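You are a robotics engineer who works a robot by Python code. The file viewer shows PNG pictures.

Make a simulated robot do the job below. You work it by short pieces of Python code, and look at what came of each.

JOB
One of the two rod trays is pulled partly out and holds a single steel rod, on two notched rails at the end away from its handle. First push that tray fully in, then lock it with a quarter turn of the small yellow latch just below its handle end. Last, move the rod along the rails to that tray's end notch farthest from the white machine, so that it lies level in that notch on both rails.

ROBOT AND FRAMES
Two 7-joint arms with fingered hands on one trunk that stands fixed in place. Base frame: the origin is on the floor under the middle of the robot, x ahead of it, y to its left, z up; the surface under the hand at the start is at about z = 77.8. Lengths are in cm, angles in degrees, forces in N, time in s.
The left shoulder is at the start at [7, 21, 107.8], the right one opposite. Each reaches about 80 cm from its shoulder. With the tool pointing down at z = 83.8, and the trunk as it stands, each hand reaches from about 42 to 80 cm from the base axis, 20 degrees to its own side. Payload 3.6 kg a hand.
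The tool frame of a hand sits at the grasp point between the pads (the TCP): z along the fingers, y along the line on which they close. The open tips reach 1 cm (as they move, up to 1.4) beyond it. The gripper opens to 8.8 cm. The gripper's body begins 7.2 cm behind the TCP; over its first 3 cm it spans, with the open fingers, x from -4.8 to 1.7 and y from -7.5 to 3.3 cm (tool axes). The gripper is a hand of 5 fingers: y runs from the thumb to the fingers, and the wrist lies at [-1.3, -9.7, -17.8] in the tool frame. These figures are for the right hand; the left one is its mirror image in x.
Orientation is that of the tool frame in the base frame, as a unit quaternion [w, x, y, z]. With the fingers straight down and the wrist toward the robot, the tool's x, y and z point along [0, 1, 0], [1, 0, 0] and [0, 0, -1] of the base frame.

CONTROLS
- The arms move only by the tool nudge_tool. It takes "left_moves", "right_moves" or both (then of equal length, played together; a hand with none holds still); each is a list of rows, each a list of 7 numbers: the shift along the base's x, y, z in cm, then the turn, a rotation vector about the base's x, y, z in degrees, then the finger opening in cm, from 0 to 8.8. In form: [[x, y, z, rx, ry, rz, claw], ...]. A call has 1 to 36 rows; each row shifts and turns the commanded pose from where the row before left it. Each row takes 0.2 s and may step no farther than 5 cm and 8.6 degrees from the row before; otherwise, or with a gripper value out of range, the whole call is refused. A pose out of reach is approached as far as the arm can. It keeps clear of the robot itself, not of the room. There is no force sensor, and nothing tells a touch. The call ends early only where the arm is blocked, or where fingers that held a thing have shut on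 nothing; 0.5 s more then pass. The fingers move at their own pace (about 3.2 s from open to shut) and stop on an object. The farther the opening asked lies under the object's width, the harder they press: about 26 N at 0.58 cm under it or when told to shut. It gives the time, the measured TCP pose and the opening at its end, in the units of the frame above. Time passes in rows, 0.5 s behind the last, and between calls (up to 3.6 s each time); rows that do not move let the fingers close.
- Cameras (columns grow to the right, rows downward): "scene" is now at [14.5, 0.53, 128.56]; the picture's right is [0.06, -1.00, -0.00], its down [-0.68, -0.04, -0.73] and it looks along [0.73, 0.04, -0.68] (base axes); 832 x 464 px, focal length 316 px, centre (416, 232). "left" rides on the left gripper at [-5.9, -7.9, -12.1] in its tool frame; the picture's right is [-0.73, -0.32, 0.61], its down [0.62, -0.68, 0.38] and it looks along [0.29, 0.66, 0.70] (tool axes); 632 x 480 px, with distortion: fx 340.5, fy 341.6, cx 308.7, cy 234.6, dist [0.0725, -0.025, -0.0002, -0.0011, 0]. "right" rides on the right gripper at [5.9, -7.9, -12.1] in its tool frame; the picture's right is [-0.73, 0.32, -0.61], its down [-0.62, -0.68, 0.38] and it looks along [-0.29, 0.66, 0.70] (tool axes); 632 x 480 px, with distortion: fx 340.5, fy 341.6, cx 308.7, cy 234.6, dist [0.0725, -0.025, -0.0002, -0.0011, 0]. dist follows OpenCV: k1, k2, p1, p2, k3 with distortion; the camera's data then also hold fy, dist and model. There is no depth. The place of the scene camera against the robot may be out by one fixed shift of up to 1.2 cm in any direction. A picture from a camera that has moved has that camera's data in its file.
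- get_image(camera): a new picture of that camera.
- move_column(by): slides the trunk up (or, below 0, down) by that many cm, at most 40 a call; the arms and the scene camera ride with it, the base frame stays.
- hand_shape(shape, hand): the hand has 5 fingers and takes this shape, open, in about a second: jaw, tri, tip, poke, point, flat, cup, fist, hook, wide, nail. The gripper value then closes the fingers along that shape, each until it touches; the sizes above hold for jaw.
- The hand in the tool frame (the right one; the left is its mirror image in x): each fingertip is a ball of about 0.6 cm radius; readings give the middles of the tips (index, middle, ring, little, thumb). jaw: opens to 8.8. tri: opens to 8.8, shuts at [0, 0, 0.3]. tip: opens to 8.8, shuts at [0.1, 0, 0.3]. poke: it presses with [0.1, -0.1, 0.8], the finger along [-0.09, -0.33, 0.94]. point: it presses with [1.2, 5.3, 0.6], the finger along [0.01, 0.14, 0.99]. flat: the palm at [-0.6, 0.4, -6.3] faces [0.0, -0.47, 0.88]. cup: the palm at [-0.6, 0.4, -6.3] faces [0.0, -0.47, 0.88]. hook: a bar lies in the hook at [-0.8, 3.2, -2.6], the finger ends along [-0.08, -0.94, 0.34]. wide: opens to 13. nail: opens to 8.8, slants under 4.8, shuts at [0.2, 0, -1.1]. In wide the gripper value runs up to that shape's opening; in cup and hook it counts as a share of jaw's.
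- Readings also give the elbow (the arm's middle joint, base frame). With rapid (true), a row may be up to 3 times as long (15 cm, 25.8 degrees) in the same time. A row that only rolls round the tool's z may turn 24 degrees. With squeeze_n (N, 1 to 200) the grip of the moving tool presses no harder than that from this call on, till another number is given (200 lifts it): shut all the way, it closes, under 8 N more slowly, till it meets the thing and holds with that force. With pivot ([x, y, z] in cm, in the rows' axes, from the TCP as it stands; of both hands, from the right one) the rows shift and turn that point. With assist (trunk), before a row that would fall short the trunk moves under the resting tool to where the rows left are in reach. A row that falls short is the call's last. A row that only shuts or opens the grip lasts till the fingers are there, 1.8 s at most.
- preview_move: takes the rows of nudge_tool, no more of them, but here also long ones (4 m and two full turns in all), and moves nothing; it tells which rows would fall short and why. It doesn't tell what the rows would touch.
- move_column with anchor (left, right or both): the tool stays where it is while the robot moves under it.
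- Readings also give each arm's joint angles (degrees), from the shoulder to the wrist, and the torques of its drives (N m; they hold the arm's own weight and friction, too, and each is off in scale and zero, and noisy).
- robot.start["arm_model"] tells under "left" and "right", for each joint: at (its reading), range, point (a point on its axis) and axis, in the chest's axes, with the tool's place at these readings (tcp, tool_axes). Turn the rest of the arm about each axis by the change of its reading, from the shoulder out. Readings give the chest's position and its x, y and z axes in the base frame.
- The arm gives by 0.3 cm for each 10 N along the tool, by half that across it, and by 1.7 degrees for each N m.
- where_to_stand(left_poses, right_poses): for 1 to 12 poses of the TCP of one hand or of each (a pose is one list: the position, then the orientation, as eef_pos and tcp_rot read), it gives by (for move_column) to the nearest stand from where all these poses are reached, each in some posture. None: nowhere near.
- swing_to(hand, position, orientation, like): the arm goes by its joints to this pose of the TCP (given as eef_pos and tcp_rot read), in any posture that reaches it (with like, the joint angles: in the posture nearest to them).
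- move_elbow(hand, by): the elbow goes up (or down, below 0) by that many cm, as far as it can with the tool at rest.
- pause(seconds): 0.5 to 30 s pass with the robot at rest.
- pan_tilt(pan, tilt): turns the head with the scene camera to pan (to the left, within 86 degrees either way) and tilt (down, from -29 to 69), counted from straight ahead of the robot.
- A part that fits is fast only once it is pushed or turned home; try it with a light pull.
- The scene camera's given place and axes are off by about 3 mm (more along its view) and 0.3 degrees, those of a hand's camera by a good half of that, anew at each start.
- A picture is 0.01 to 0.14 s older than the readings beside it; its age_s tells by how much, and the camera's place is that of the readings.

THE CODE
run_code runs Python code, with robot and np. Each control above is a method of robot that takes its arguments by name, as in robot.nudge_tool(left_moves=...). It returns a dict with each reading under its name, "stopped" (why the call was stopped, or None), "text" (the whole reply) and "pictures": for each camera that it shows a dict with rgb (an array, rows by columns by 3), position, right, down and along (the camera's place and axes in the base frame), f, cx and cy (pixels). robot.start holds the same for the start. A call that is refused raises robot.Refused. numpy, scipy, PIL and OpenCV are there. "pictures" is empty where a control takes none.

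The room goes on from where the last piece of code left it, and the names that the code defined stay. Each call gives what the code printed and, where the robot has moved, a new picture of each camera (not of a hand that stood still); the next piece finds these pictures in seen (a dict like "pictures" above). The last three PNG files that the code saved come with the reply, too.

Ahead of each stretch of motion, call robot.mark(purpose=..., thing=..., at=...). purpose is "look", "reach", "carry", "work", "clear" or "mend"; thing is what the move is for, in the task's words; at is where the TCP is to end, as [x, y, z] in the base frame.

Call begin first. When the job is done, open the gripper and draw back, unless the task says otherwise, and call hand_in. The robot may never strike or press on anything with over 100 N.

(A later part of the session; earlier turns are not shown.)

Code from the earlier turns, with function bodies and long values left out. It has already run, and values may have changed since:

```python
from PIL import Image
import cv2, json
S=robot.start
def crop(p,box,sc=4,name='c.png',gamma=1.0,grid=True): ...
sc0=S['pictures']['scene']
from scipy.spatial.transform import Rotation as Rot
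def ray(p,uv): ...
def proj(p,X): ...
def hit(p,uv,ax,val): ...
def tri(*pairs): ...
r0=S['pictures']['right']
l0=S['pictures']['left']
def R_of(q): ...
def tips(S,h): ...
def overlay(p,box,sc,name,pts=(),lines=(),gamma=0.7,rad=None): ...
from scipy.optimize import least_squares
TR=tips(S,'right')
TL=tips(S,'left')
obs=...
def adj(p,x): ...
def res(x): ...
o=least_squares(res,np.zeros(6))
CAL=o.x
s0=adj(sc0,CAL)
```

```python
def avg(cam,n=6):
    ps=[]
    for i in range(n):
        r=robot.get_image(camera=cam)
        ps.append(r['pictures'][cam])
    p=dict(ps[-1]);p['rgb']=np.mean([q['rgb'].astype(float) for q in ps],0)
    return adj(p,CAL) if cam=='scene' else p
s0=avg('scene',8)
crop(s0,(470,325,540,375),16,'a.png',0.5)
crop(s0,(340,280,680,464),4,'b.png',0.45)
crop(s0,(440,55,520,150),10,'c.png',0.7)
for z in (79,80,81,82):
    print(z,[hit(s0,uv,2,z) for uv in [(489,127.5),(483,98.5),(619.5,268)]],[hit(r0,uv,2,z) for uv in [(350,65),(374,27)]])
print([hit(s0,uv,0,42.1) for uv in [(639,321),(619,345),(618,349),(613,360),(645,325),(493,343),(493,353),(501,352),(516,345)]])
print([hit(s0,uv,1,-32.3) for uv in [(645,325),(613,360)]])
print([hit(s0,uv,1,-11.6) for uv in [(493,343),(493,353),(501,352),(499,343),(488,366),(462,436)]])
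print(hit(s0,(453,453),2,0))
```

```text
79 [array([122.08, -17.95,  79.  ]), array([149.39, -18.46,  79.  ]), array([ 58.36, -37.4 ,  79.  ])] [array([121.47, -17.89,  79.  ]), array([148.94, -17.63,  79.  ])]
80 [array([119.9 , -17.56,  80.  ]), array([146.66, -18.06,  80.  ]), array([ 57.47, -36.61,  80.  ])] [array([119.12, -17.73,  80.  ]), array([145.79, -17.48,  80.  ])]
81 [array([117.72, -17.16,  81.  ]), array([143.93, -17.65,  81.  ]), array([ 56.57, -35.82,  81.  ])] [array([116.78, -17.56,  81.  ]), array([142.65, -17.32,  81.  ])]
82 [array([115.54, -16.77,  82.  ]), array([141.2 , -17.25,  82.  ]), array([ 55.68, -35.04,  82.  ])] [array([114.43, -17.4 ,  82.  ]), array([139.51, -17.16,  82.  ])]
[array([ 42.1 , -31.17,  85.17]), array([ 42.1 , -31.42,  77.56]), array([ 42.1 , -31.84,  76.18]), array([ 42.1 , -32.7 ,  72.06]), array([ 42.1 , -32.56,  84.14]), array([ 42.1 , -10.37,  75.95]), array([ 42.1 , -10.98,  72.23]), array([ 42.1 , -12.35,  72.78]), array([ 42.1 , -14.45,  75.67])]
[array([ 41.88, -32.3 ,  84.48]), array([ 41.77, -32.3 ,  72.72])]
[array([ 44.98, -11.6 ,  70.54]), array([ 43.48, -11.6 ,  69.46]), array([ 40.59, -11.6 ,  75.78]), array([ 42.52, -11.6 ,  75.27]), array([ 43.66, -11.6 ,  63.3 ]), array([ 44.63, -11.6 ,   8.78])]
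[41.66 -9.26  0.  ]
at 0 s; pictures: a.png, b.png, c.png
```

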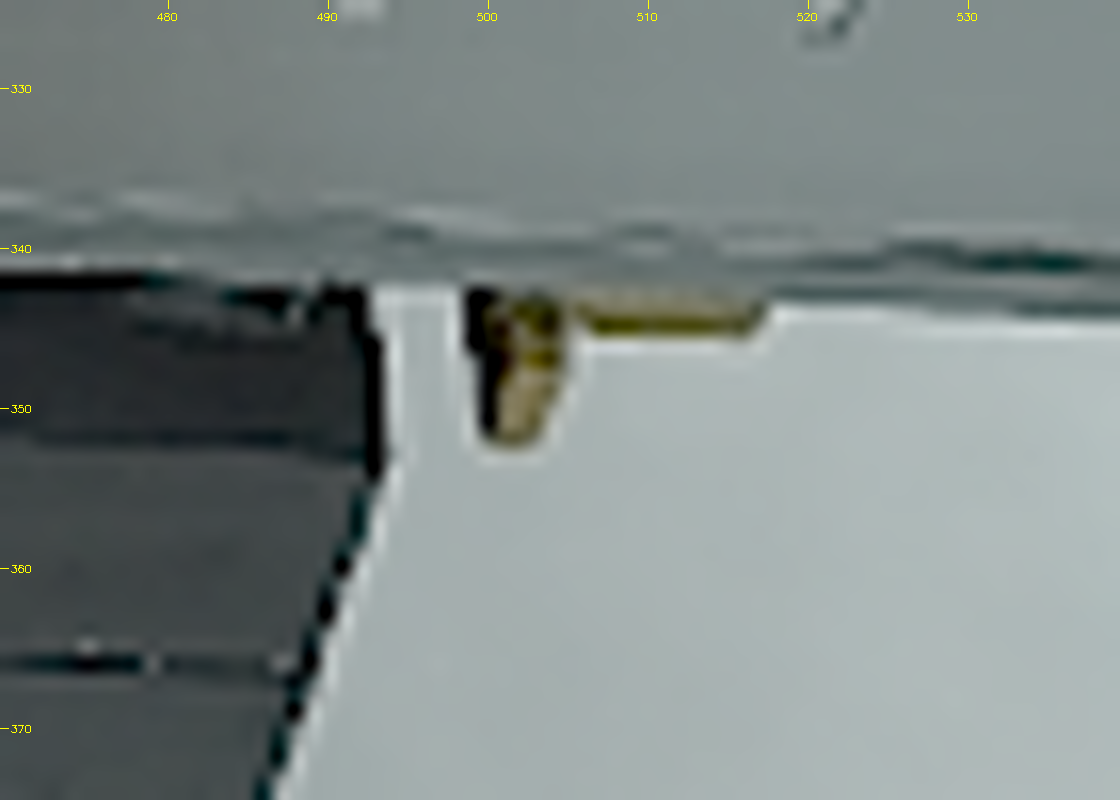

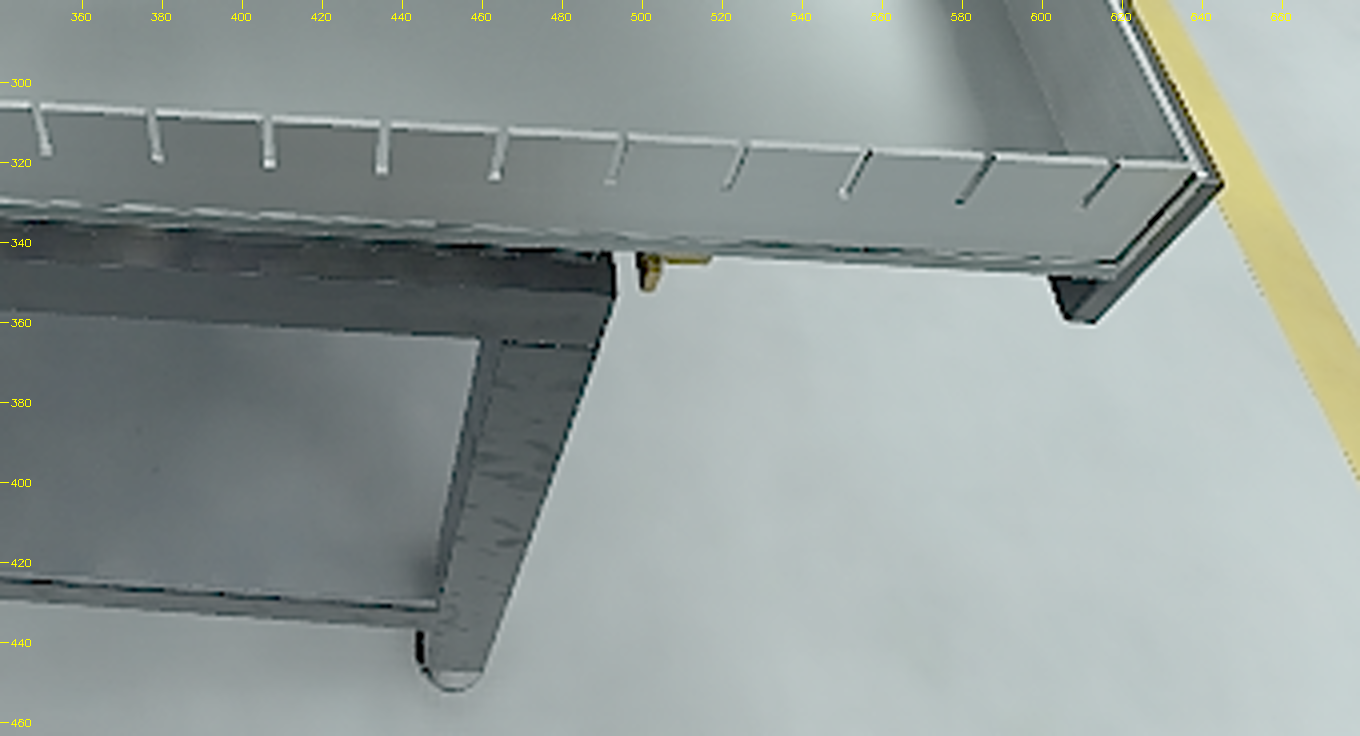

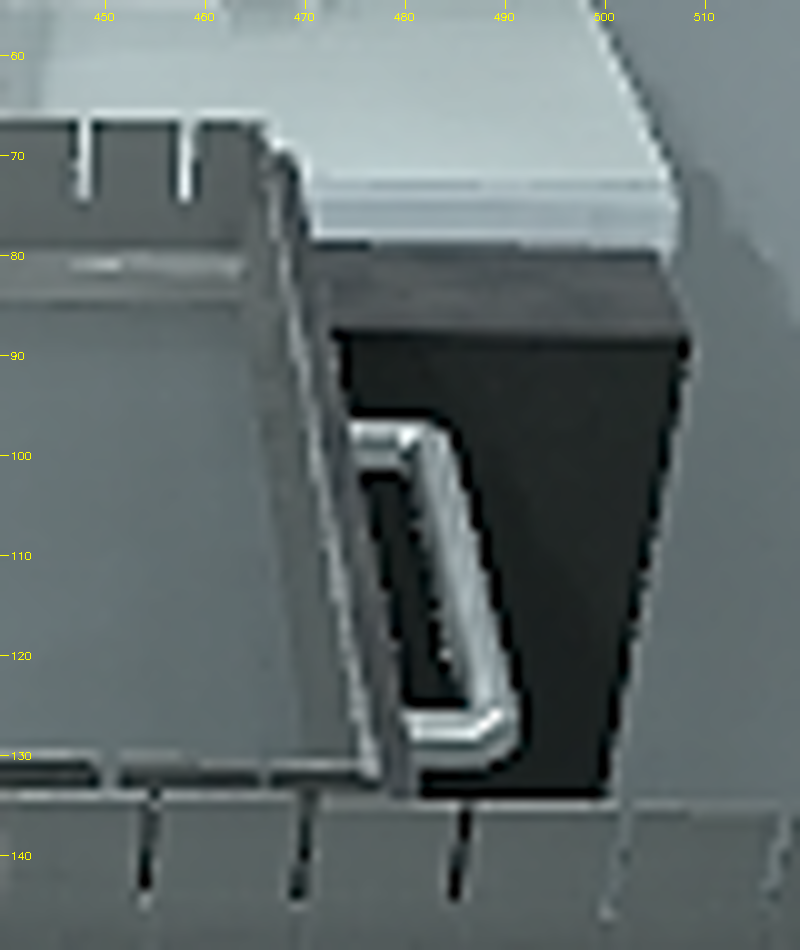

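```python
AM=S['arm_model']
def fk(h,q,st=None,full=False):
    st=st or S
    m=AM[h];R=np.eye(3);t=np.zeros(3);pts=[]
    for i in range(7):
        a=np.array(m['axis'][i]);a=a/np.linalg.norm(a);p=np.array(m['point'][i])
        pts.append(R@p+t)
        Ri=Rot.from_rotvec(a*np.radians(q[i]-m['at'][i])).as_matrix()
        t=R@(p-Ri@p)+t;R=R@Ri
    C=np.array(st['chest axes']).T;c=np.array(st['chest position'])
    P=C@(R@np.array(m['tcp'])+t)+c
    T=C@R@np.array(m['tool_axes']).T
    if full: return P,T,np.array([C@p+c for p in pts])
    return P,T
def ik(h,P,T,q0,st=None,w=0.003):
    rg=np.array(AM[h]['range']);q0=np.clip(q0,rg[:,0]+.01,rg[:,1]-.01)
    def f(q):
        p,t=fk(h,q,st)
        return np.concatenate([p-P,0.3*np.degrees(Rot.from_matrix(t@T.T).as_rotvec()),w*(q-q0)])
    o=least_squares(f,q0,bounds=(rg[:,0],rg[:,1]),max_nfev=60)
    return o.x,np.linalg.norm(o.fun[:6])
def frame(z,y):
    z=np.array(z,float);z/=np.linalg.norm(z);y=np.array(y,float);y-=z*(y@z);y/=np.linalg.norm(y)
    return np.array([np.cross(y,z),y,z]).T
def quat(T):
    q=Rot.from_matrix(T).as_quat();return [float(q[3]),float(q[0]),float(q[1]),float(q[2])]
print(fk('right',S['right_joint angles']))
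def track(h,q,poses,st=None,n=6,verbose=True):
    P0,T0=fk(h,q,st)
    for P,T in poses:
        P=np.array(P,float);rv=Rot.from_matrix(T@T0.T).as_rotvec();worst=0
        for s in np.linspace(0,1,n+1)[1:]:
            q,e=ik(h,P0+(P-P0)*s,Rot.from_rotvec(rv*s).as_matrix()@T0,q,st);worst=max(worst,e)
        pts=fk(h,q,st,True)[2]
        if verbose: print(P,'q',q.round(0),'err %.2f worst %.2f'%(e,worst),'elbow',pts[3].round(0),'wrist',pts[5].round(0))
        P0,T0=P,T
    return q
Ry=lambda a:Rot.from_rotvec([0,np.radians(a),0]).as_matrix()
Rx=lambda a:Rot.from_rotvec([np.radians(a),0,0]).as_matrix()
Rz=lambda a:Rot.from_rotvec([0,0,np.radians(a)]).as_matrix()
Tdown=frame([0,0,-1],[1,0,0])
q0=np.array(S['right_joint angles'])
for tilt in (45,70,90):
    print('tilt',tilt)
    Tp=Rx(tilt)@Tdown
    q=track('right',q0,[([64,-44,84],Tp),([64,-37.5,79],Tp),([64,-18,79],Tp),([60,-25,79],Tp)])
for a in (0,20,40):
  for sg in (1,-1):
    print('latch a',a,'y_tool z sign',sg)
    T1=frame([np.sin(np.radians(a)),np.cos(np.radians(a)),0],[0,0,sg])
    track('right',q,[([45,-22,70],T1),([45,-15.5,70],T1),([45,-15.5,70],Ry(45)@T1),([45,-15.5,70],Ry(90)@T1)])
```

```text
(array([ 48.34, -18.07, 101.32]), array([[-0.,  1.,  0.],
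       [ 1.,  0.,  0.],
       [ 0.,  0., -1.]]))
tilt 45
[ 64. -44.  84.] q [  47.   52.  -26.   56.  -90.   61. -172.] err 4.56 worst 4.56 elbow [ 23. -44.  96.] wrist [ 51. -53.  98.]
[ 64.  -37.5  79. ] q [  42.   48.  -29.   60.  -90.   54. -172.] err 3.38 worst 4.34 elbow [ 23. -43.  93.] wrist [ 52. -48.  93.]
[ 64. -18.  79.] q [  42.   37.  -37.   74. -101.   46. -158.] err 0.00 worst 2.41 elbow [ 26. -38.  90.] wrist [ 54. -31.  91.]
[ 60. -25.  79.] q [  34.   47.  -31.   79.  -91.   48. -165.] err 0.00 worst 0.00 elbow [ 21. -42.  91.] wrist [ 50. -38.  91.]
tilt 70
[ 64. -44.  84.] q [  42.   41.    2.   47.  -90.   72. -172.] err 5.91 worst 5.91 elbow [ 25. -41.  92.] wrist [ 50. -56.  93.]
[ 64.  -37.5  79. ] q [  35.   36.   -0.   52.  -90.   66. -172.] err 5.29 worst 5.77 elbow [ 24. -39.  89.] wrist [ 51. -51.  88.]
[ 64. -18.  79.] q [  32.   24.  -11.   64.  -90.   55. -172.] err 1.02 worst 4.41 elbow [ 24. -33.  85.] wrist [ 54. -35.  85.]
[ 60. -25.  79.] q [  25.   28.    0.   70.  -90.   63. -172.] err 1.43 worst 1.43 elbow [ 21. -35.  84.] wrist [ 50. -41.  85.]
tilt 90
[ 64. -44.  84.] q [  42.   33.   21.   37.  -90.   78. -172.] err 6.36 worst 6.36 elbow [ 26. -39.  91.] wrist [ 48. -57.  87.]
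[ 64.  -37.5  79. ] q [  36.   27.   19.   44.  -90.   74. -172.] err 6.12 worst 6.28 elbow [ 25. -36.  87.] wrist [ 49. -51.  83.]
[ 64. -18.  79.] q [  29.   13.    8.   60.  -90.   63. -172.] err 2.71 worst 5.34 elbow [ 24. -28.  83.] wrist [ 53. -35.  81.]
[ 60. -25.  79.] q [  25.   16.   18.   63.  -90.   73. -172.] err 2.61 worst 2.67 elbow [ 22. -30.  82.] wrist [ 49. -42.  80.]
latch a 0 y_tool z sign 1
[ 45. -22.  70.] q [  29.   48.  -72.   62. -164.  -81. -135.] err 7.80 worst 13.33 elbow [ 19. -42.  89.] wrist [ 39. -39.  68.]
[ 45.  -15.5  70. ] q [  32.   42.  -76.   60. -164.  -81. -138.] err 6.15 worst 7.51 elbow [ 21. -39.  87.] wrist [ 41. -33.  66.]
[ 45.  -15.5  70. ] q [  25.   35.  -64.   49. -164.  -81.  -97.] err 0.15 worst 5.29 elbow [ 19. -36.  84.] wrist [ 39. -33.  62.]
[ 45.  -15.5  70. ] q [  24.   52.  -72.   79. -154.  -43.  -69.] err 0.00 worst 0.00 elbow [ 17. -43.  89.] wrist [ 35. -33.  69.]
latch a 0 y_tool z sign -1
[ 45. -22.  70.] q [ 13.  42. -18.  79. -83.  81. -92.] err 0.00 worst 0.00 elbow [ 15. -41.  85.] wrist [ 44. -40.  80.]
[ 45.  -15.5  70. ] q [ 13.  37. -22.  86. -88.  76. -84.] err 0.00 worst 0.00 elbow [ 15. -39.  84.] wrist [ 44. -33.  80.]
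[ 45.  -15.5  70. ] q [ 58.  42. -94.  60. -34.  81. -72.] err 0.01 worst 0.01 elbow [ 28. -40.  94.] wrist [ 51. -33.  78.]
[ 45.  -15.5  70. ] q [  71.   39. -126.   64.   -0.   81.  -49.] err 5.45 worst 5.45 elbow [ 30. -39.  98.] wrist [ 49. -33.  76.]
latch a 20 y_tool z sign 1
[ 45. -22.  70.] q [  18.   44.  -56.   60. -164.  -81. -142.] err 4.43 worst 7.84 elbow [ 16. -41.  86.] wrist [ 36. -38.  65.]
[ 45.  -15.5  70. ] q [  21.   38.  -61.   59. -164.  -81. -146.] err 2.97 worst 4.17 elbow [ 17. -38.  84.] wrist [ 38. -32.  64.]
[ 45.  -15.5  70. ] q [  17.   47.  -62.   75. -155.  -55. -118.] err 0.00 worst 1.77 elbow [ 15. -42.  86.] wrist [ 35. -33.  67.]
[ 45.  -15.5  70. ] q [  32.   60.  -78.   94. -149.  -21.  -82.] err 0.00 worst 0.00 elbow [ 17. -46.  93.] wrist [ 35. -33.  75.]
latch a 20 y_tool z sign -1
[ 45. -22.  70.] q [  -2.   25.    8.   94. -103.   81.  -77.] err 0.00 worst 0.00 elbow [  9. -34.  80.] wrist [ 38. -38.  80.]
[ 45.  -15.5  70. ] q [  -3.   20.    2.  100. -110.   77.  -71.] err 0.00 worst 0.00 elbow [  8. -32.  79.] wrist [ 38. -32.  80.]
[ 45.  -15.5  70. ] q [ 26.  44. -40.  83. -78.  81. -35.] err 0.00 worst 0.00 elbow [ 19. -41.  88.] wrist [ 47. -32.  82.]
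[ 45.  -15.5  70. ] q [  80.   33. -138.   62.   -0.   81.  -40.] err 2.37 worst 2.37 elbow [ 33. -36. 101.] wrist [ 52. -31.  79.]
latch a 40 y_tool z sign 1
[ 45. -22.  70.] q [   8.   37.  -42.   59. -164.  -81. -152.] err 1.53 worst 6.59 elbow [ 13. -38.  83.] wrist [ 33. -36.  62.]
[ 45.  -15.5  70. ] q [  11.   31.  -47.   58. -164.  -81. -157.] err 0.37 worst 1.33 elbow [ 14. -35.  81.] wrist [ 34. -30.  61.]
[ 45.  -15.5  70. ] q [   2.   49.  -46.   94. -145.  -32. -144.] err 0.00 worst 0.00 elbow [ 10. -43.  86.] wrist [ 31. -30.  71.]
[ 45.  -15.5  70. ] q [  19.   60.  -55.  107. -117.   12. -129.] err 0.00 worst 0.00 elbow [ 14. -46.  92.] wrist [ 35. -30.  80.]
latch a 40 y_tool z sign -1
[ 45. -22.  70.] q [  -8.    5.   22.  107. -123.   80.  -69.] err 0.00 worst 0.00 elbow [  5. -25.  77.] wrist [ 33. -35.  80.]
[ 45.  -15.5  70. ] q [ -10.   -1.   15.  111. -131.   77.  -65.] err 0.00 worst 0.00 elbow [  4. -21.  77.] wrist [ 33. -28.  80.]
[ 45.  -15.5  70. ] q [  16.   41.  -27.  100. -101.   81.   -8.] err 0.00 worst 0.00 elbow [ 16. -40.  85.] wrist [ 43. -28.  86.]
[ 45.  -15.5  70. ] q [  83.   30. -135.   61.  -13.   81.  -21.] err 0.04 worst 0.04 elbow [ 34. -35. 102.] wrist [ 55. -28.  82.]
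at 0 s; pictures: none, as the robot has not moved
```

```python
nT=np.array([0,-0.47,0.88]);nT/=np.linalg.norm(nT);fT=np.array([0,nT[2],-nT[1]])
def palmT(b):
    f=np.array([np.cos(np.radians(b)),0,-np.sin(np.radians(b))]);n=np.array([0,1.,0])
    return frame(n,f)@frame(nT,fT).T
palm=np.array([-0.6,0.4,-6.3])
def longrows(P0,T0,poses,w=8.8):
    rows=[]
    for P,T in poses:
        rows.append([*(np.array(P)-P0),*np.degrees(Rot.from_matrix(T@T0.T).as_rotvec()),w]);P0=np.array(P,float);T0=T
    return [[float(v) for v in r] for r in rows]
P0=np.array(S['right_eef_pos']);T0=R_of(S['right_tcp_rot']).as_matrix()
for b in (0,30,60,90):
    T=palmT(b);print('palm b',b)
    poses=[(np.array(p)-T@palm,T) for p in ([66,-44,95],[68,-42,79],[68,-19,79])]
    track('right',q0,poses)
    print(robot.preview_move(right_moves=longrows(P0,T0,poses))['text'])
for t,a in ((0,0),(0,25),(30,25),(45,30)):
    T=Rx(t)@Ry(-a)@frame([0,0,-1],[0,1,0]);print('grip',t,a,T[:,2])
    poses=[(np.array(p),T) for p in ([66,-40,88],[68,-37.5,79],[68,-18,79])]
    track('right',q0,poses)
    print(robot.preview_move(right_moves=longrows(P0,T0,poses))['text'])
for t,a in ((60,0),(60,30),(90,30),(75,45)):
    T=Rx(t)@Ry(-a)@frame([0,0,-1],[0,-1,0]);print('grip thumb in/top',t,a,T[:,2])
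    poses=[(np.array(p),T) for p in ([64,-44,84],[68,-37.5,79],[68,-18,79])]
    track('right',q0,poses)
    print(robot.preview_move(right_moves=longrows(P0,T0,poses))['text'])
```

```text
-49. 107.]
[ 69.83 -36.25  77.04] q [  71.   30.  -79.   11.  -56.   59. -132.] err 1.12 worst 1.12 elbow [ 34. -34.  99.] wrist [ 59. -46.  91.]
[ 69.83 -13.25  77.04] q [ 75.  30. -96.  54. -74.  36. -83.] err 0.00 worst 0.08 elbow [ 34. -34. 100.] wrist [ 60. -24.  91.]
right hand would fall short: row 2 (row 2: the arm is stretched; short by 4.6 cm and 0.0 degrees; another posture of the arm reaches the last pose; with assist the robot looks for a place from which the rows are in reach)
right fingertips at the last pose, as now bent (base frame): [[72.3, -15.4, 73.6], [71.2, -15.3, 72.8], [69.9, -15.6, 72.2], [68.3, -16.9, 72.3], [67.5, -10.8, 80.9]]
palm b 90
[ 66.6  -38.25  92.38] q [ 102.   33. -147.   24.  -16.   81. -109.] err 3.40 worst 3.40 elbow [ 34. -36. 111.] wrist [ 61. -47. 109.]
[ 68.6  -36.25  76.38] q [  81.   26. -138.   11.  -16.   71. -113.] err 4.77 worst 4.77 elbow [ 35. -33. 101.] wrist [ 61. -44.  94.]
[ 68.6  -13.25  76.38] q [  80.    7. -128.   11.  -27.   70.  -95.] err 1.35 worst 3.86 elbow [ 37. -23. 100.] wrist [ 65. -24.  94.]
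right hand would fall short: row 1, 2, 3 (row 1: joint 3, 6 at its end (1 is at the shoulder); short by 5.6 cm and 20.0 degrees; no clear posture reaches the last pose from here; it does with the tool turned by [0.0, -14.0, -26.0] degrees about the base axes; with assist the robot looks for a place from which the rows are in reach)
right fingertips at the last pose, as now bent (base frame): [[69.0, -15.4, 72.1], [67.6, -15.3, 71.9], [66.2, -15.6, 72.1], [64.9, -16.9, 73.0], [68.5, -10.8, 80.8]]
grip 0 0 [ 0.  0. -1.]
[ 66. -40.  88.] q [  91.   33. -147.   15. -164.  -81. -119.] err 6.99 worst 13.45 elbow [ 34. -37. 106.] wrist [ 59. -50. 102.]
[ 68.  -37.5  79. ] q [  78.   26. -147.    2. -164.  -81. -120.] err 6.37 worst 6.74 elbow [ 34. -33. 100.] wrist [ 60. -46.  96.]
[ 68. -18.  79.] q [  80.   10. -147.    5. -164.  -77. -107.] err 3.88 worst 5.70 elbow [ 37. -25. 100.] wrist [ 65. -30.  95.]
right hand would fall short: row 1, 2, 3 (row 1: joint 7 at its end (1 is at the shoulder); short by 19.8 cm and 58.0 degrees; no clear posture reaches the last pose from here; it does with the tool turned by [0.0, -30.0, 0.0] degrees about the base axes; with assist the robot looks for a place from which the rows are in reach)
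right fingertips at the last pose, as now bent (base frame): [[67.4, -13.1, 78.9], [68.8, -13.0, 78.8], [70.2, -13.0, 79.1], [71.5, -13.2, 80.7], [67.9, -23.0, 79.0]]
grip 0 25 [ 0.42  0.   -0.91]
[ 66. -40.  88.] q [  90.   33. -147.   11. -164.  -81. -133.] err 1.69 worst 6.00 elbow [ 34. -36. 105.] wrist [ 59. -51. 103.]
[ 68.  -37.5  79. ] q [  82.   28. -147.   10. -164.  -72. -135.] err 1.13 worst 1.26 elbow [ 34. -34. 101.] wrist [ 60. -46.  96.]
[ 68. -18.  79.] q [  78.    9. -147.    2. -164.  -72. -122.] err 2.54 worst 2.54 elbow [ 36. -24.  99.] wrist [ 65. -29.  95.]
right hand would fall short: row 1, 2, 3 (row 1: joint 7 at its end (1 is at the shoulder); short by 18.7 cm and 57.0 degrees; another posture of the arm reaches the last pose; with assist the robot looks for a place from which the rows are in reach)
right fingertips at the last pose, as now bent (base frame): [[67.5, -13.1, 78.7], [68.8, -13.0, 79.2], [70.0, -13.0, 80.1], [70.5, -13.2, 82.1], [67.9, -23.0, 79.0]]
grip 30 25 [ 0.42  0.45 -0.78]
[ 66. -40.  88.] q [  86.   42. -125.   21. -164.  -81. -130.] err 2.97 worst 2.97 elbow [ 31. -40. 104.] wrist [ 56. -54.  98.]
[ 68.  -37.5  79. ] q [  74.   34. -120.   11. -162.  -77. -135.] err 4.32 worst 4.32 elbow [ 32. -36.  99.] wrist [ 56. -51.  90.]
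[ 68. -18.  79.] q [  77.   25. -119.   27. -163.  -65. -133.] err 0.00 worst 3.32 elbow [ 35. -32. 100.] wrist [ 62. -35.  89.]
right hand would fall short: row 1, 2, 3 (row 1: joint 7 at its end (1 is at the shoulder); short by 18.4 cm and 54.0 degrees; another posture of the arm reaches the last pose; with assist the robot looks for a place from which the rows are in reach)
right fingertips at the last pose, as now bent (base frame): [[67.5, -13.5, 81.2], [68.8, -13.7, 81.7], [70.0, -14.1, 82.4], [70.5, -15.3, 84.1], [67.9, -22.3, 76.5]]
grip 45 30 [ 0.5   0.61 -0.61]
[ 66. -40.  88.] q [  77.   45. -105.   22. -164.  -81. -130.] err 3.45 worst 3.45 elbow [ 30. -41. 102.] wrist [ 54. -55.  94.]
[ 68.  -37.5  79. ] q [  67.   36. -101.   11. -163.  -79. -136.] err 5.12 worst 5.12 elbow [ 31. -37.  97.] wrist [ 54. -52.  86.]
[ 68. -18.  79.] q [  67.   20. -101.   11. -163.  -76. -136.] err 0.22 worst 4.09 elbow [ 34. -29.  95.] wrist [ 60. -36.  84.]
right hand would fall short: row 1, 2, 3 (row 1: joint 7 at its end (1 is at the shoulder); short by 17.6 cm and 52.0 degrees; another posture of the arm reaches the last pose; with assist the robot looks for a place from which the rows are in reach)
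right fingertips at the last pose, as now bent (base frame): [[67.5, -14.2, 82.3], [68.8, -14.6, 82.8], [69.9, -15.3, 83.5], [70.2, -16.8, 84.8], [67.9, -21.4, 75.5]]
grip thumb in/top 60 0 [ 0.    0.87 -0.5 ]
[ 64. -44.  84.] q [  90.   35. -147.   13.  -13.   81. -118.] err 3.44 worst 3.44 elbow [ 33. -37. 105.] wrist [ 58. -52. 102.]
[ 68.  -37.5  79. ] q [  83.   28. -137.   11.  -21.   74. -112.] err 4.21 worst 4.21 elbow [ 35. -33. 102.] wrist [ 61. -45.  97.]
[ 68. -18.  79.] q [  82.   11. -129.   11.  -28.   76.  -98.] err 0.79 worst 3.40 elbow [ 37. -25. 102.] wrist [ 66. -28.  96.]
right hand would fall short: row 1, 2, 3 (row 1: joint 3, 6 at its end (1 is at the shoulder); short by 5.5 cm and 16.0 degrees; no clear posture reaches the last pose from here; it does with the tool turned by [0.0, -15.0, -26.0] degrees about the base axes; with assist the robot looks for a place from which the rows are in reach)
right fingertips at the last pose, as now bent (base frame): [[68.4, -20.3, 74.8], [67.0, -20.2, 74.6], [65.6, -20.5, 74.8], [64.3, -21.8, 75.8], [67.9, -15.4, 83.4]]
grip thumb in/top 60 30 [ 0.5   0.75 -0.43]
[ 64. -44.  84.] q [ 81.  57. -92.  49. -64.  60. -83.] err 0.00 worst 0.00 elbow [ 26. -45. 105.] wrist [ 54. -52. 100.]
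[ 68.  -37.5  79. ] q [ 77.  45. -92.  41. -64.  54. -81.] err 0.00 worst 0.00 elbow [ 30. -41. 102.] wrist [ 58. -45.  95.]
[ 68. -18.  79.] q [  83.   38. -104.   68.  -84.   42.  -39.] err 0.00 worst 0.00 elbow [ 33. -37. 104.] wrist [ 58. -26.  95.]
every row is in reach
right fingertips at the last pose, as now bent (base frame): [[68.4, -20.5, 74.9], [67.2, -19.9, 74.4], [65.9, -19.5, 74.2], [64.0, -20.0, 74.7], [67.9, -15.4, 83.4]]
grip thumb in/top 90 30 [ 0.5   0.87 -0.  ]
[ 64. -44.  84.] q [  73.   43.  -85.   11.  -33.   81. -102.] err 1.20 worst 1.20 elbow [ 30. -40. 101.] wrist [ 53. -58.  94.]
[ 68.  -37.5  79. ] q [  68.   35.  -80.   11.  -36.   71. -101.] err 1.78 worst 1.78 elbow [ 32. -36.  98.] wrist [ 56. -51.  89.]
[ 68. -18.  79.] q [ 68.  39. -87.  55. -43.  42. -76.] err 0.00 worst 0.77 elbow [ 31. -38.  98.] wrist [ 58. -33.  89.]
right hand would fall short: row 1, 2 (row 1: joint 6 at its end (1 is at the shoulder); short by 2.6 cm and 10.0 degrees; another posture of the arm reaches the last pose; with assist the robot looks for a place from which the rows are in reach)
right fingertips at the last pose, as now bent (base frame): [[68.4, -18.1, 74.2], [67.2, -17.3, 74.1], [65.9, -16.8, 74.1], [64.0, -17.6, 74.3], [67.9, -17.9, 84.1]]
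grip thumb in/top 75 45 [ 0.71  0.68 -0.18]
[ 64. -44.  84.] q [ 76.  64. -91.  58. -50.  46. -75.] err 0.00 worst 0.00 elbow [ 23. -47. 104.] wrist [ 51. -53.  96.]
[ 68.  -37.5  79. ] q [ 72.  52. -92.  52. -51.  39. -73.] err 0.00 worst 0.00 elbow [ 27. -43. 101.] wrist [ 55. -46.  91.]
[ 68. -18.  79.] q [  89.   40. -121.   76.  -82.   16.  -15.] err 0.00 worst 0.00 elbow [ 32. -39. 106.] wrist [ 55. -27.  91.]
every row is in reach
right fingertips at the last pose, as now bent (base frame): [[68.4, -19.5, 74.4], [67.4, -18.5, 74.1], [66.2, -17.7, 73.9], [64.2, -17.9, 74.1], [68.0, -16.6, 83.9]]
at 0 s; pictures: scene
```

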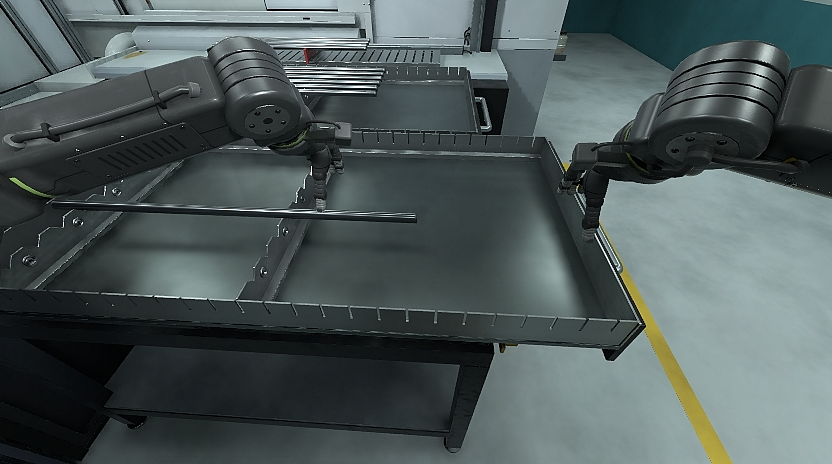

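```python
def pv(**k):
    return robot.preview_move(**k)['text'].split('\n')[0][:230]
for b in (0,20,35):
    T=palmT(b);print('palm b',b)
    poses=[(np.array(p)-T@palm,T) for p in ([60,-44,95],[64,-42,79],[64,-19,79])]
    track('right',q0,poses)
    print(pv(right_moves=longrows(P0,T0,poses)))
def sols(h,P,T,st=None,n=25):
    rg=np.array(AM[h]['range']);out=[];rs=np.random.RandomState(0)
    mid=rg.mean(1);half=(rg[:,1]-rg[:,0])/2
    for i in range(n):
        g=np.array([40,45,-60,80,rs.uniform(-160,160),rs.uniform(-70,70),rs.uniform(-170,170)])
        def f(q):
            p,t=fk(h,q,st)
            return np.concatenate([p-P,0.3*np.degrees(Rot.from_matrix(t@T.T).as_rotvec()),0.15*((q-mid)/half)**3])
        o=least_squares(f,g,bounds=(rg[:,0],rg[:,1]),max_nfev=40)
        if np.linalg.norm(o.fun[:6])<0.1 and not any(np.abs(o.x-k)[4:].max()<60 for k in out): out.append(o.x)
    return out
for a in (0,25,45):
    T1=frame([np.sin(np.radians(a)),np.cos(np.radians(a)),0],[0,0,1])
    for r in (0,90):
        print(a,r,[s.round(0).tolist() for s in sols('right',np.array([45,-15.5,70]),Ry(r)@T1,n=8)])
```

```text
palm b 0
[ 62.62 -38.25  95.6 ] q [  25.   59.  -19.   79.  -36.   25. -172.] err 0.01 worst 0.01 elbow [ 17. -47.  94.] wrist [ 46. -49.  94.]
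[ 66.62 -36.25  79.6 ] q [  28.   20.   19.   57.  -90.   49. -172.] err 2.39 worst 2.39 elbow [ 23. -33.  84.] wrist [ 49. -46.  81.]
[ 66.62 -13.25  79.6 ] q [  20.    7.   -3.   72.  -90.   24. -172.] err 0.21 worst 1.81 elbow [ 20. -24.  80.] wrist [ 50. -24.  79.]
right hand would fall short: row 2, 3 (row 2: joint 7 at its end (1 is at the shoulder); short by 6.0 cm and 0.0 degrees; another posture of the arm reaches the last pose; with assist the robot looks for a place from which the row
palm b 20
[ 62.66 -38.25  94.67] q [  67.   74.  -75.   81.  -33.   21. -148.] err 0.01 worst 0.01 elbow [ 17. -50. 104.] wrist [ 46. -49.  99.]
[ 66.66 -36.25  78.67] q [  41.   48.  -47.   52.  -34.   30. -172.] err 0.00 worst 0.00 elbow [ 23. -43.  93.] wrist [ 50. -47.  83.]
[ 66.66 -13.25  78.67] q [  56.   42.  -82.   79.  -28.  -12. -162.] err 0.00 worst 0.00 elbow [ 28. -39.  94.] wrist [ 50. -24.  83.]
every row is in reach
palm b 35
[ 62.49 -38.25  93.99] q [  82.   73.  -89.   78.  -52.   33. -121.] err 0.00 worst 0.00 elbow [ 19. -49. 106.] wrist [ 48. -49. 103.]
[ 66.49 -36.25  77.99] q [  58.   53.  -76.   53.  -35.   30. -150.] err 0.00 worst 0.00 elbow [ 25. -44.  97.] wrist [ 52. -47.  87.]
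[ 66.49 -13.25  77.99] q [  87.   37. -126.   79.  -26.  -12. -126.] err 0.00 worst 0.00 elbow [ 33. -38. 104.] wrist [ 52. -24.  87.]
every row is in reach
0 0 []
0 90 [[26.0, 52.0, -74.0, 79.0, 28.0, 44.0, 109.0]]
25 0 []
25 90 [[34.0, 62.0, -80.0, 98.0, 34.0, 15.0, 93.0]]
45 0 [[4.0, 24.0, -29.0, 60.0, 3.0, 79.0, 26.0]]
45 90 [[17.0, 59.0, -51.0, 110.0, 50.0, -18.0, 60.0], [15.0, 59.0, -49.0, 110.0, -129.0, 20.0, -123.0]]
at 0 s; pictures: scene
```

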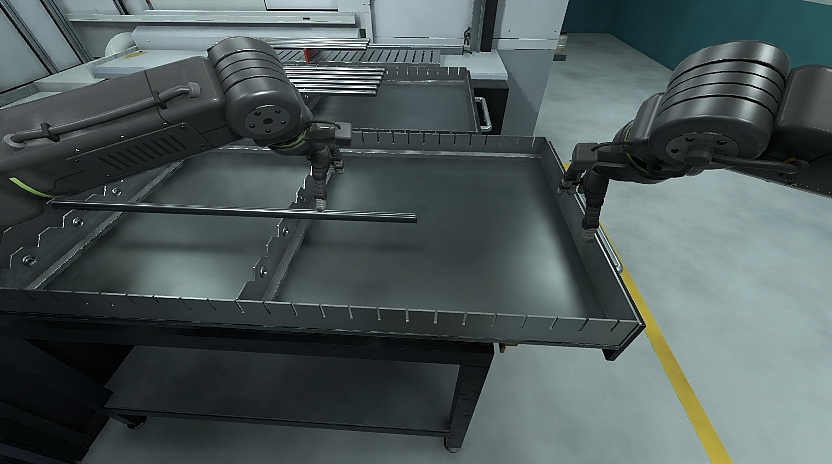

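```python
from scipy.interpolate import PchipInterpolator
from scipy.spatial.transform import Slerp
cur=dict(S)
CMD={h:[np.array(S[h+'_eef_pos'],float),R_of(S[h+'_tcp_rot']).as_matrix(),8.8] for h in ('left','right')}
def meas(h): return np.array(cur[h+'_eef_pos'],float),R_of(cur[h+'_tcp_rot']).as_matrix()
def plan(h,wps,v=3.5,om=7.0,w=None,n=None,start=None,ease=True):
    P,T,w0=start or CMD[h]
    Ps=[P]+[np.array(a[0],float) for a in wps];Ts=[T]+[a[1] for a in wps]
    d=[max(np.linalg.norm(Ps[i+1]-Ps[i])/v,np.degrees(Rot.from_matrix(Ts[i+1]@Ts[i].T).magnitude())/om,1e-3) for i in range(len(wps))]
    s=np.concatenate([[0],np.cumsum(d)])
    N=n or int(np.ceil(s[-1]))+(2 if ease else 0)
    k=np.ones(N)
    if ease and N>=4: k[0]=k[-1]=0.35;k[1]=k[-2]=0.75
    u=np.concatenate([[0],np.cumsum(k)]);u=np.clip(u/u[-1]*s[-1],0,s[-1])
    PP=PchipInterpolator(s,np.array(Ps))(u);RR=Slerp(s,Rot.from_matrix(np.array(Ts)))(u)
    w=w0 if w is None else w
    return [[*map(float,PP[i+1]-PP[i]),*map(float,np.degrees((RR[i+1]*RR[i].inv()).as_rotvec())),float(w)] for i in range(N)]
def upd(r):
    cur.update({k:v for k,v in r.items() if k!='pictures'});return r
def rep(h):
    P,T=meas(h)
    print(h,'t',cur['time'],'stopped',cur['stopped'],'pos',P,'err',P-CMD[h][0],'rot err',np.degrees(Rot.from_matrix(T@CMD[h][1].T).as_rotvec()),'w',cur[h+'_width'])
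    print('  q',cur[h+'_joint angles'],'tau',cur[h+'_joint torques'],'elbow',cur[h+'_elbow'],'chest',cur['chest position'])
def book(h,rows):
    for r in rows:
        CMD[h][0]=CMD[h][0]+np.array(r[:3]);CMD[h][1]=Rot.from_rotvec(np.radians(r[3:6])).as_matrix()@CMD[h][1];CMD[h][2]=r[6]
def go(h,rows,**k):
    r=upd(robot.nudge_tool(**{h+'_moves':rows},**k));book(h,rows);rep(h)
    if r['stopped']: print(r['text'][:500])
    return r
TP=palmT(32)
pt=lambda p:np.array(p,float)-TP@palm
rows=plan('right',[(pt([60,-42.5,95]),TP),(pt([65,-42,79]),TP)])
print(len(rows),np.abs(np.array(rows)).max(0));print(pv(right_moves=rows))
robot.mark(purpose='reach',thing='handle of the pulled-out rod tray',at=pt([65,-42,79]).tolist())
r=upd(robot.hand_shape(shape='flat',hand='right'));print(r['right_fingertips'],r['right_width'])
print((np.array(r['right_fingertips'])-palm)@TP.T)
if pv(right_moves=rows).startswith('every'): go('right',rows)
```

```text
20 [1.07 2.3  3.97 5.87 0.23 3.4  8.8 ]
every row is in reach
[[1.01, 7.88, -1.91], [-0.94, 8.63, -1.39], [-2.74, 8.06, -1.84], [-4.4, 5.97, -2.63], [4.07, 4.14, -3.71]] 0.02
[[ 8.2   0.35 -3.23]
 [ 7.94  0.45 -5.36]
 [ 6.38  0.33 -6.51]
 [ 3.62  0.61 -6.74]
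 [ 6.31  0.52  1.57]]
right t 3.3 stopped stopped in row 5 (right hand): the arm was blocked; the commanded pose is now the measured one pos [ 50.57 -19.94 100.97] err [-16.97  16.31  22.85] rot err [-70.25  -2.96  41.22] w 0.02
  q [112.5, 63.5, -95.1, 119.8, -102.7, 73.7, -114.1] tau [11.59, 10.34, 7.11, -0.13, -0.54, -0.23, 0.17] elbow [21.91, -47.0, 113.59] chest [0.76, 1.49, 107.77]
time: 3.3
left_eef_pos: [54.11, 17.9, 99.71]
left_tcp_rot: [0.0, 0.71, 0.705, -0.003]
left_width: 8.77
left_shape: jaw
left_fingertips: [[-0.49, 4.86, 0.23], [0.85, 5.02, 0.33], [2.3, 5.0, -0.01], [3.53, 4.86, -1.58], [0.0, -5.01, 0.13]]
left_joint angles: [103.8, 49.0, -87.2, 111.9, 70.1, -82.1, 63.4]
left_joint torques: [12.23, -1.38, 6.44, -2.52, -0.49, 0.29, 0.06]
left_elbow: [28.39, 42.5, 113.14]
right_eef_pos: [50.57, -19.94, 100.97]
right_tcp_rot: [-0.05, 0.729, 0.681, 0.044]
right_width:
at 3 s; pictures: scene, right, left
```

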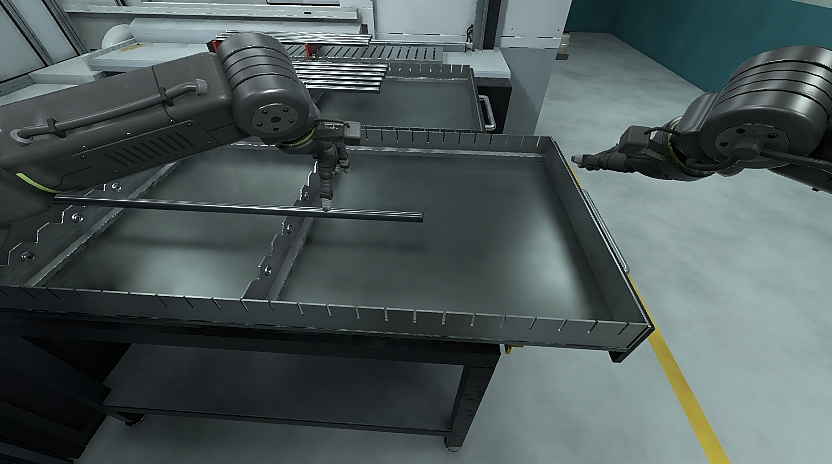

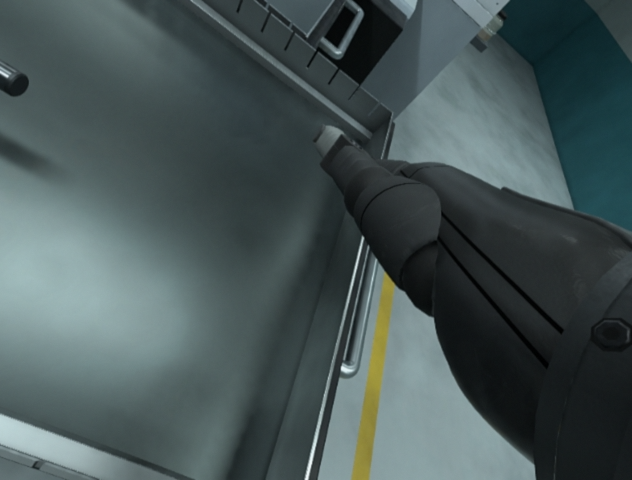

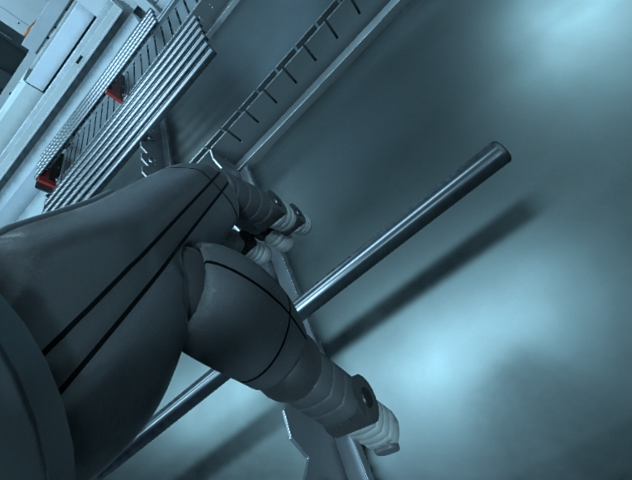

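```python
def sync(h):
    P,T=meas(h);CMD[h][0]=P;CMD[h][1]=T
sync('right')
blocked=dict(cur)
robot.mark(purpose='mend',thing='free the right elbow from what it touches',at=[48.6,-17.5,101.2])
go('right',plan('right',[([48.6,-17.5,101.2],T0)],n=4))
robot.mark(purpose='look',thing='the obstacle beside the right elbow',at=[48.6,-17.5,101.2])
r=upd(robot.pan_tilt(pan=-65,tilt=35));rep('right')
```

```text
right t 4.7 stopped stopped in row 1 (right hand): the arm was blocked; the commanded pose is now the measured one pos [ 51.93 -20.22 100.88] err [ 3.33 -2.72 -0.32] rot err [ 7.95  0.49 -3.57] w 0.02
  q [111.5, 59.5, -95.1, 116.3, -103.2, 73.4, -114.0] tau [9.35, -1.96, 5.73, -1.87, -0.53, -0.35, 0.14] elbow [23.78, -45.99, 113.89] chest [0.39, 0.02, 107.86]
time: 4.7
left_eef_pos: [54.13, 17.53, 100.06]
left_tcp_rot: [-0.001, 0.709, 0.706, -0.002]
left_width: 8.77
left_shape: jaw
left_fingertips: [[-0.49, 4.86, 0.23], [0.85, 5.02, 0.33], [2.3, 5.0, -0.01], [3.53, 4.86, -1.58], [0.0, -5.01, 0.13]]
left_joint angles: [103.1, 50.7, -87.1, 111.5, 70.2, -80.9, 61.8]
left_joint torques: [12.49, -1.16, 6.45, -2.21, -0.58, 0.21, 0.1]
left_elbow: [27.78, 42.95, 112.67]
right_eef_pos: [51.93, -20.22, 100.88]
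right_tcp_rot: [-0.053, 0.727, 0.683, 0.046]
right
right t 6.5 stopped None pos [ 51.86 -20.13 101.04] err [ 3.26 -2.63 -0.16] rot err [ 8.11  0.16 -3.57] w 0.02
  q [111.5, 59.7, -95.1, 116.4, -103.3, 73.4, -113.9] tau [9.85, -1.83, 5.67, -1.54, -0.45, -0.3, 0.12] elbow [23.97, -46.04, 114.38] chest [0.36, -0.0, 107.86]
at 7 s; pictures: scene, right, left
```

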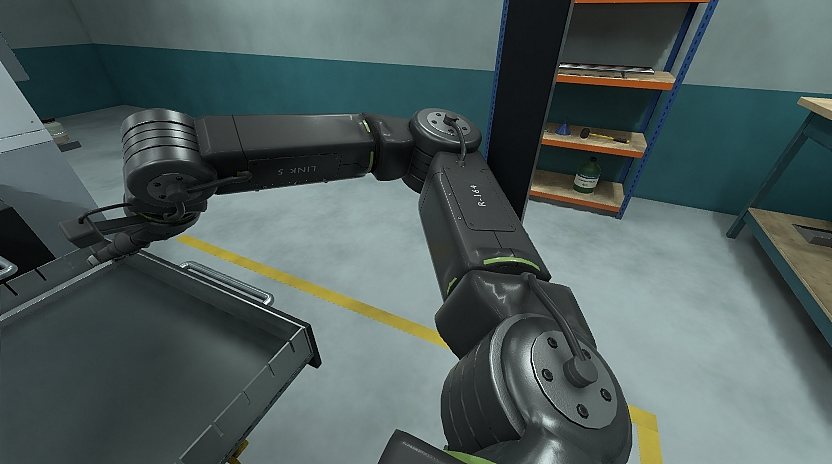

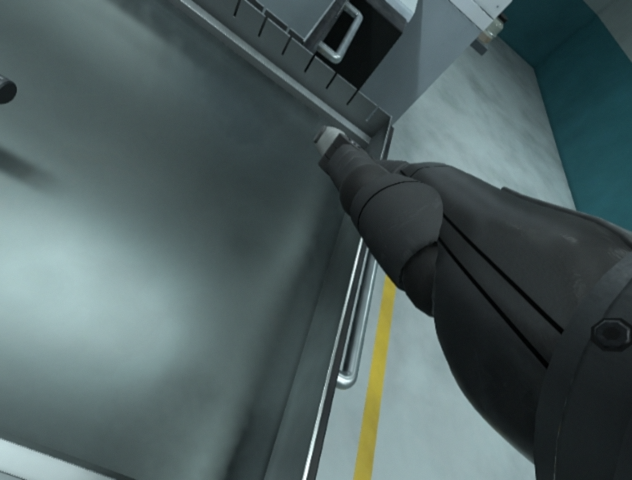

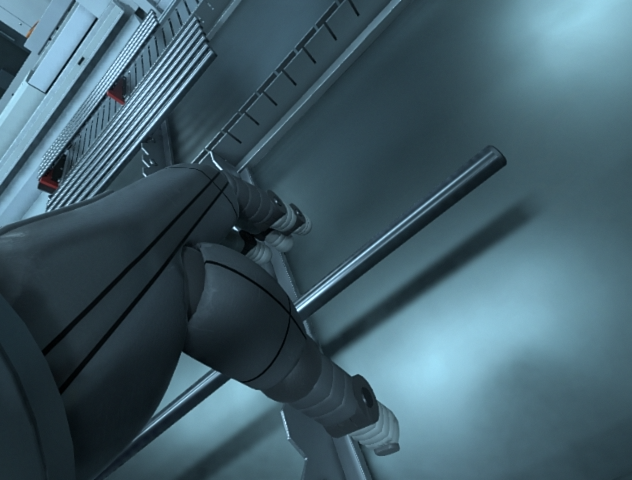

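```python
sync('right')
s1=avg('scene',6)
print(s1['position'],s1['along'])
crop(s1,(380,0,640,280),4,'a.png',0.5)
crop(s1,(200,400,290,464),12,'b.png',0.5)
crop(s1,(150,230,350,400),5,'c.png',0.6)
for uv in [(508,2),(487,155),(572,2),(524,218)]:
    print(uv,[hit(s1,uv,1,y) for y in (-50,-53,-60)])
print('elbow',proj(s1,cur['right_elbow']),fk('right',cur['right_joint angles'],cur,True)[2])
print(fk('right',blocked['right_joint angles'],blocked,True)[2])
for uv in [(410,130),(482,135)]: print(hit(s1,uv,2,118))
print('corner',hit(s1,(306,326),2,85), hit(s1,(270,299),2,79), hit(s1,(188,264),2,79))
r1=seen['right']
print(tri((r1,(349,383)),(s0,(619.5,268)),(s1,(270,299))))
```

```text
[  9.02  -7.85 129.93] [ 0.34 -0.74 -0.58]
(508, 2) [array([ 17.79, -50.  , 130.6 ]), array([ 18.41, -53.  , 130.65]), array([ 19.86, -60.  , 130.76])]
(487, 155) [array([ 17.8 , -50.  , 113.47]), array([ 18.43, -53.  , 112.3 ]), array([ 19.89, -60.  , 109.57])]
(572, 2) [array([ 11.4 , -50.  , 130.56]), array([ 11.57, -53.  , 130.61]), array([ 11.97, -60.  , 130.71])]
(524, 218) [array([ 11.15, -50.  , 104.93]), array([ 11.3 , -53.  , 103.15]), array([ 11.66, -60.  ,  99.  ])]
elbow [435.13 151.2 ] [[  7.06 -14.23 107.87]
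 [  7.06 -21.02 107.87]
 [ 11.38 -28.97 109.57]
 [ 23.89 -46.04 114.21]
 [ 31.19 -39.87 116.17]
 [ 41.83 -23.36 118.67]
 [ 45.14 -22.95 114.3 ]]
[[  7.46 -12.74 107.93]
 [  7.46 -19.53 108.02]
 [ 11.27 -27.75 109.69]
 [ 22.66 -45.6  114.27]
 [ 29.98 -39.45 116.25]
 [ 40.67 -22.98 118.72]
 [ 43.97 -22.6  114.33]]
[ 25.89 -42.36 118.  ]
[ 17.5  -44.25 118.  ]
corner [ 41.26 -31.94  85.  ] [ 57.4  -37.45  79.  ] [ 84.28 -37.5   79.  ]
(array([ 59.24, -38.41,  77.5 ]), [0.05, 0.35, 0.3])
at 7 s; pictures: a.png, b.png, c.png
```

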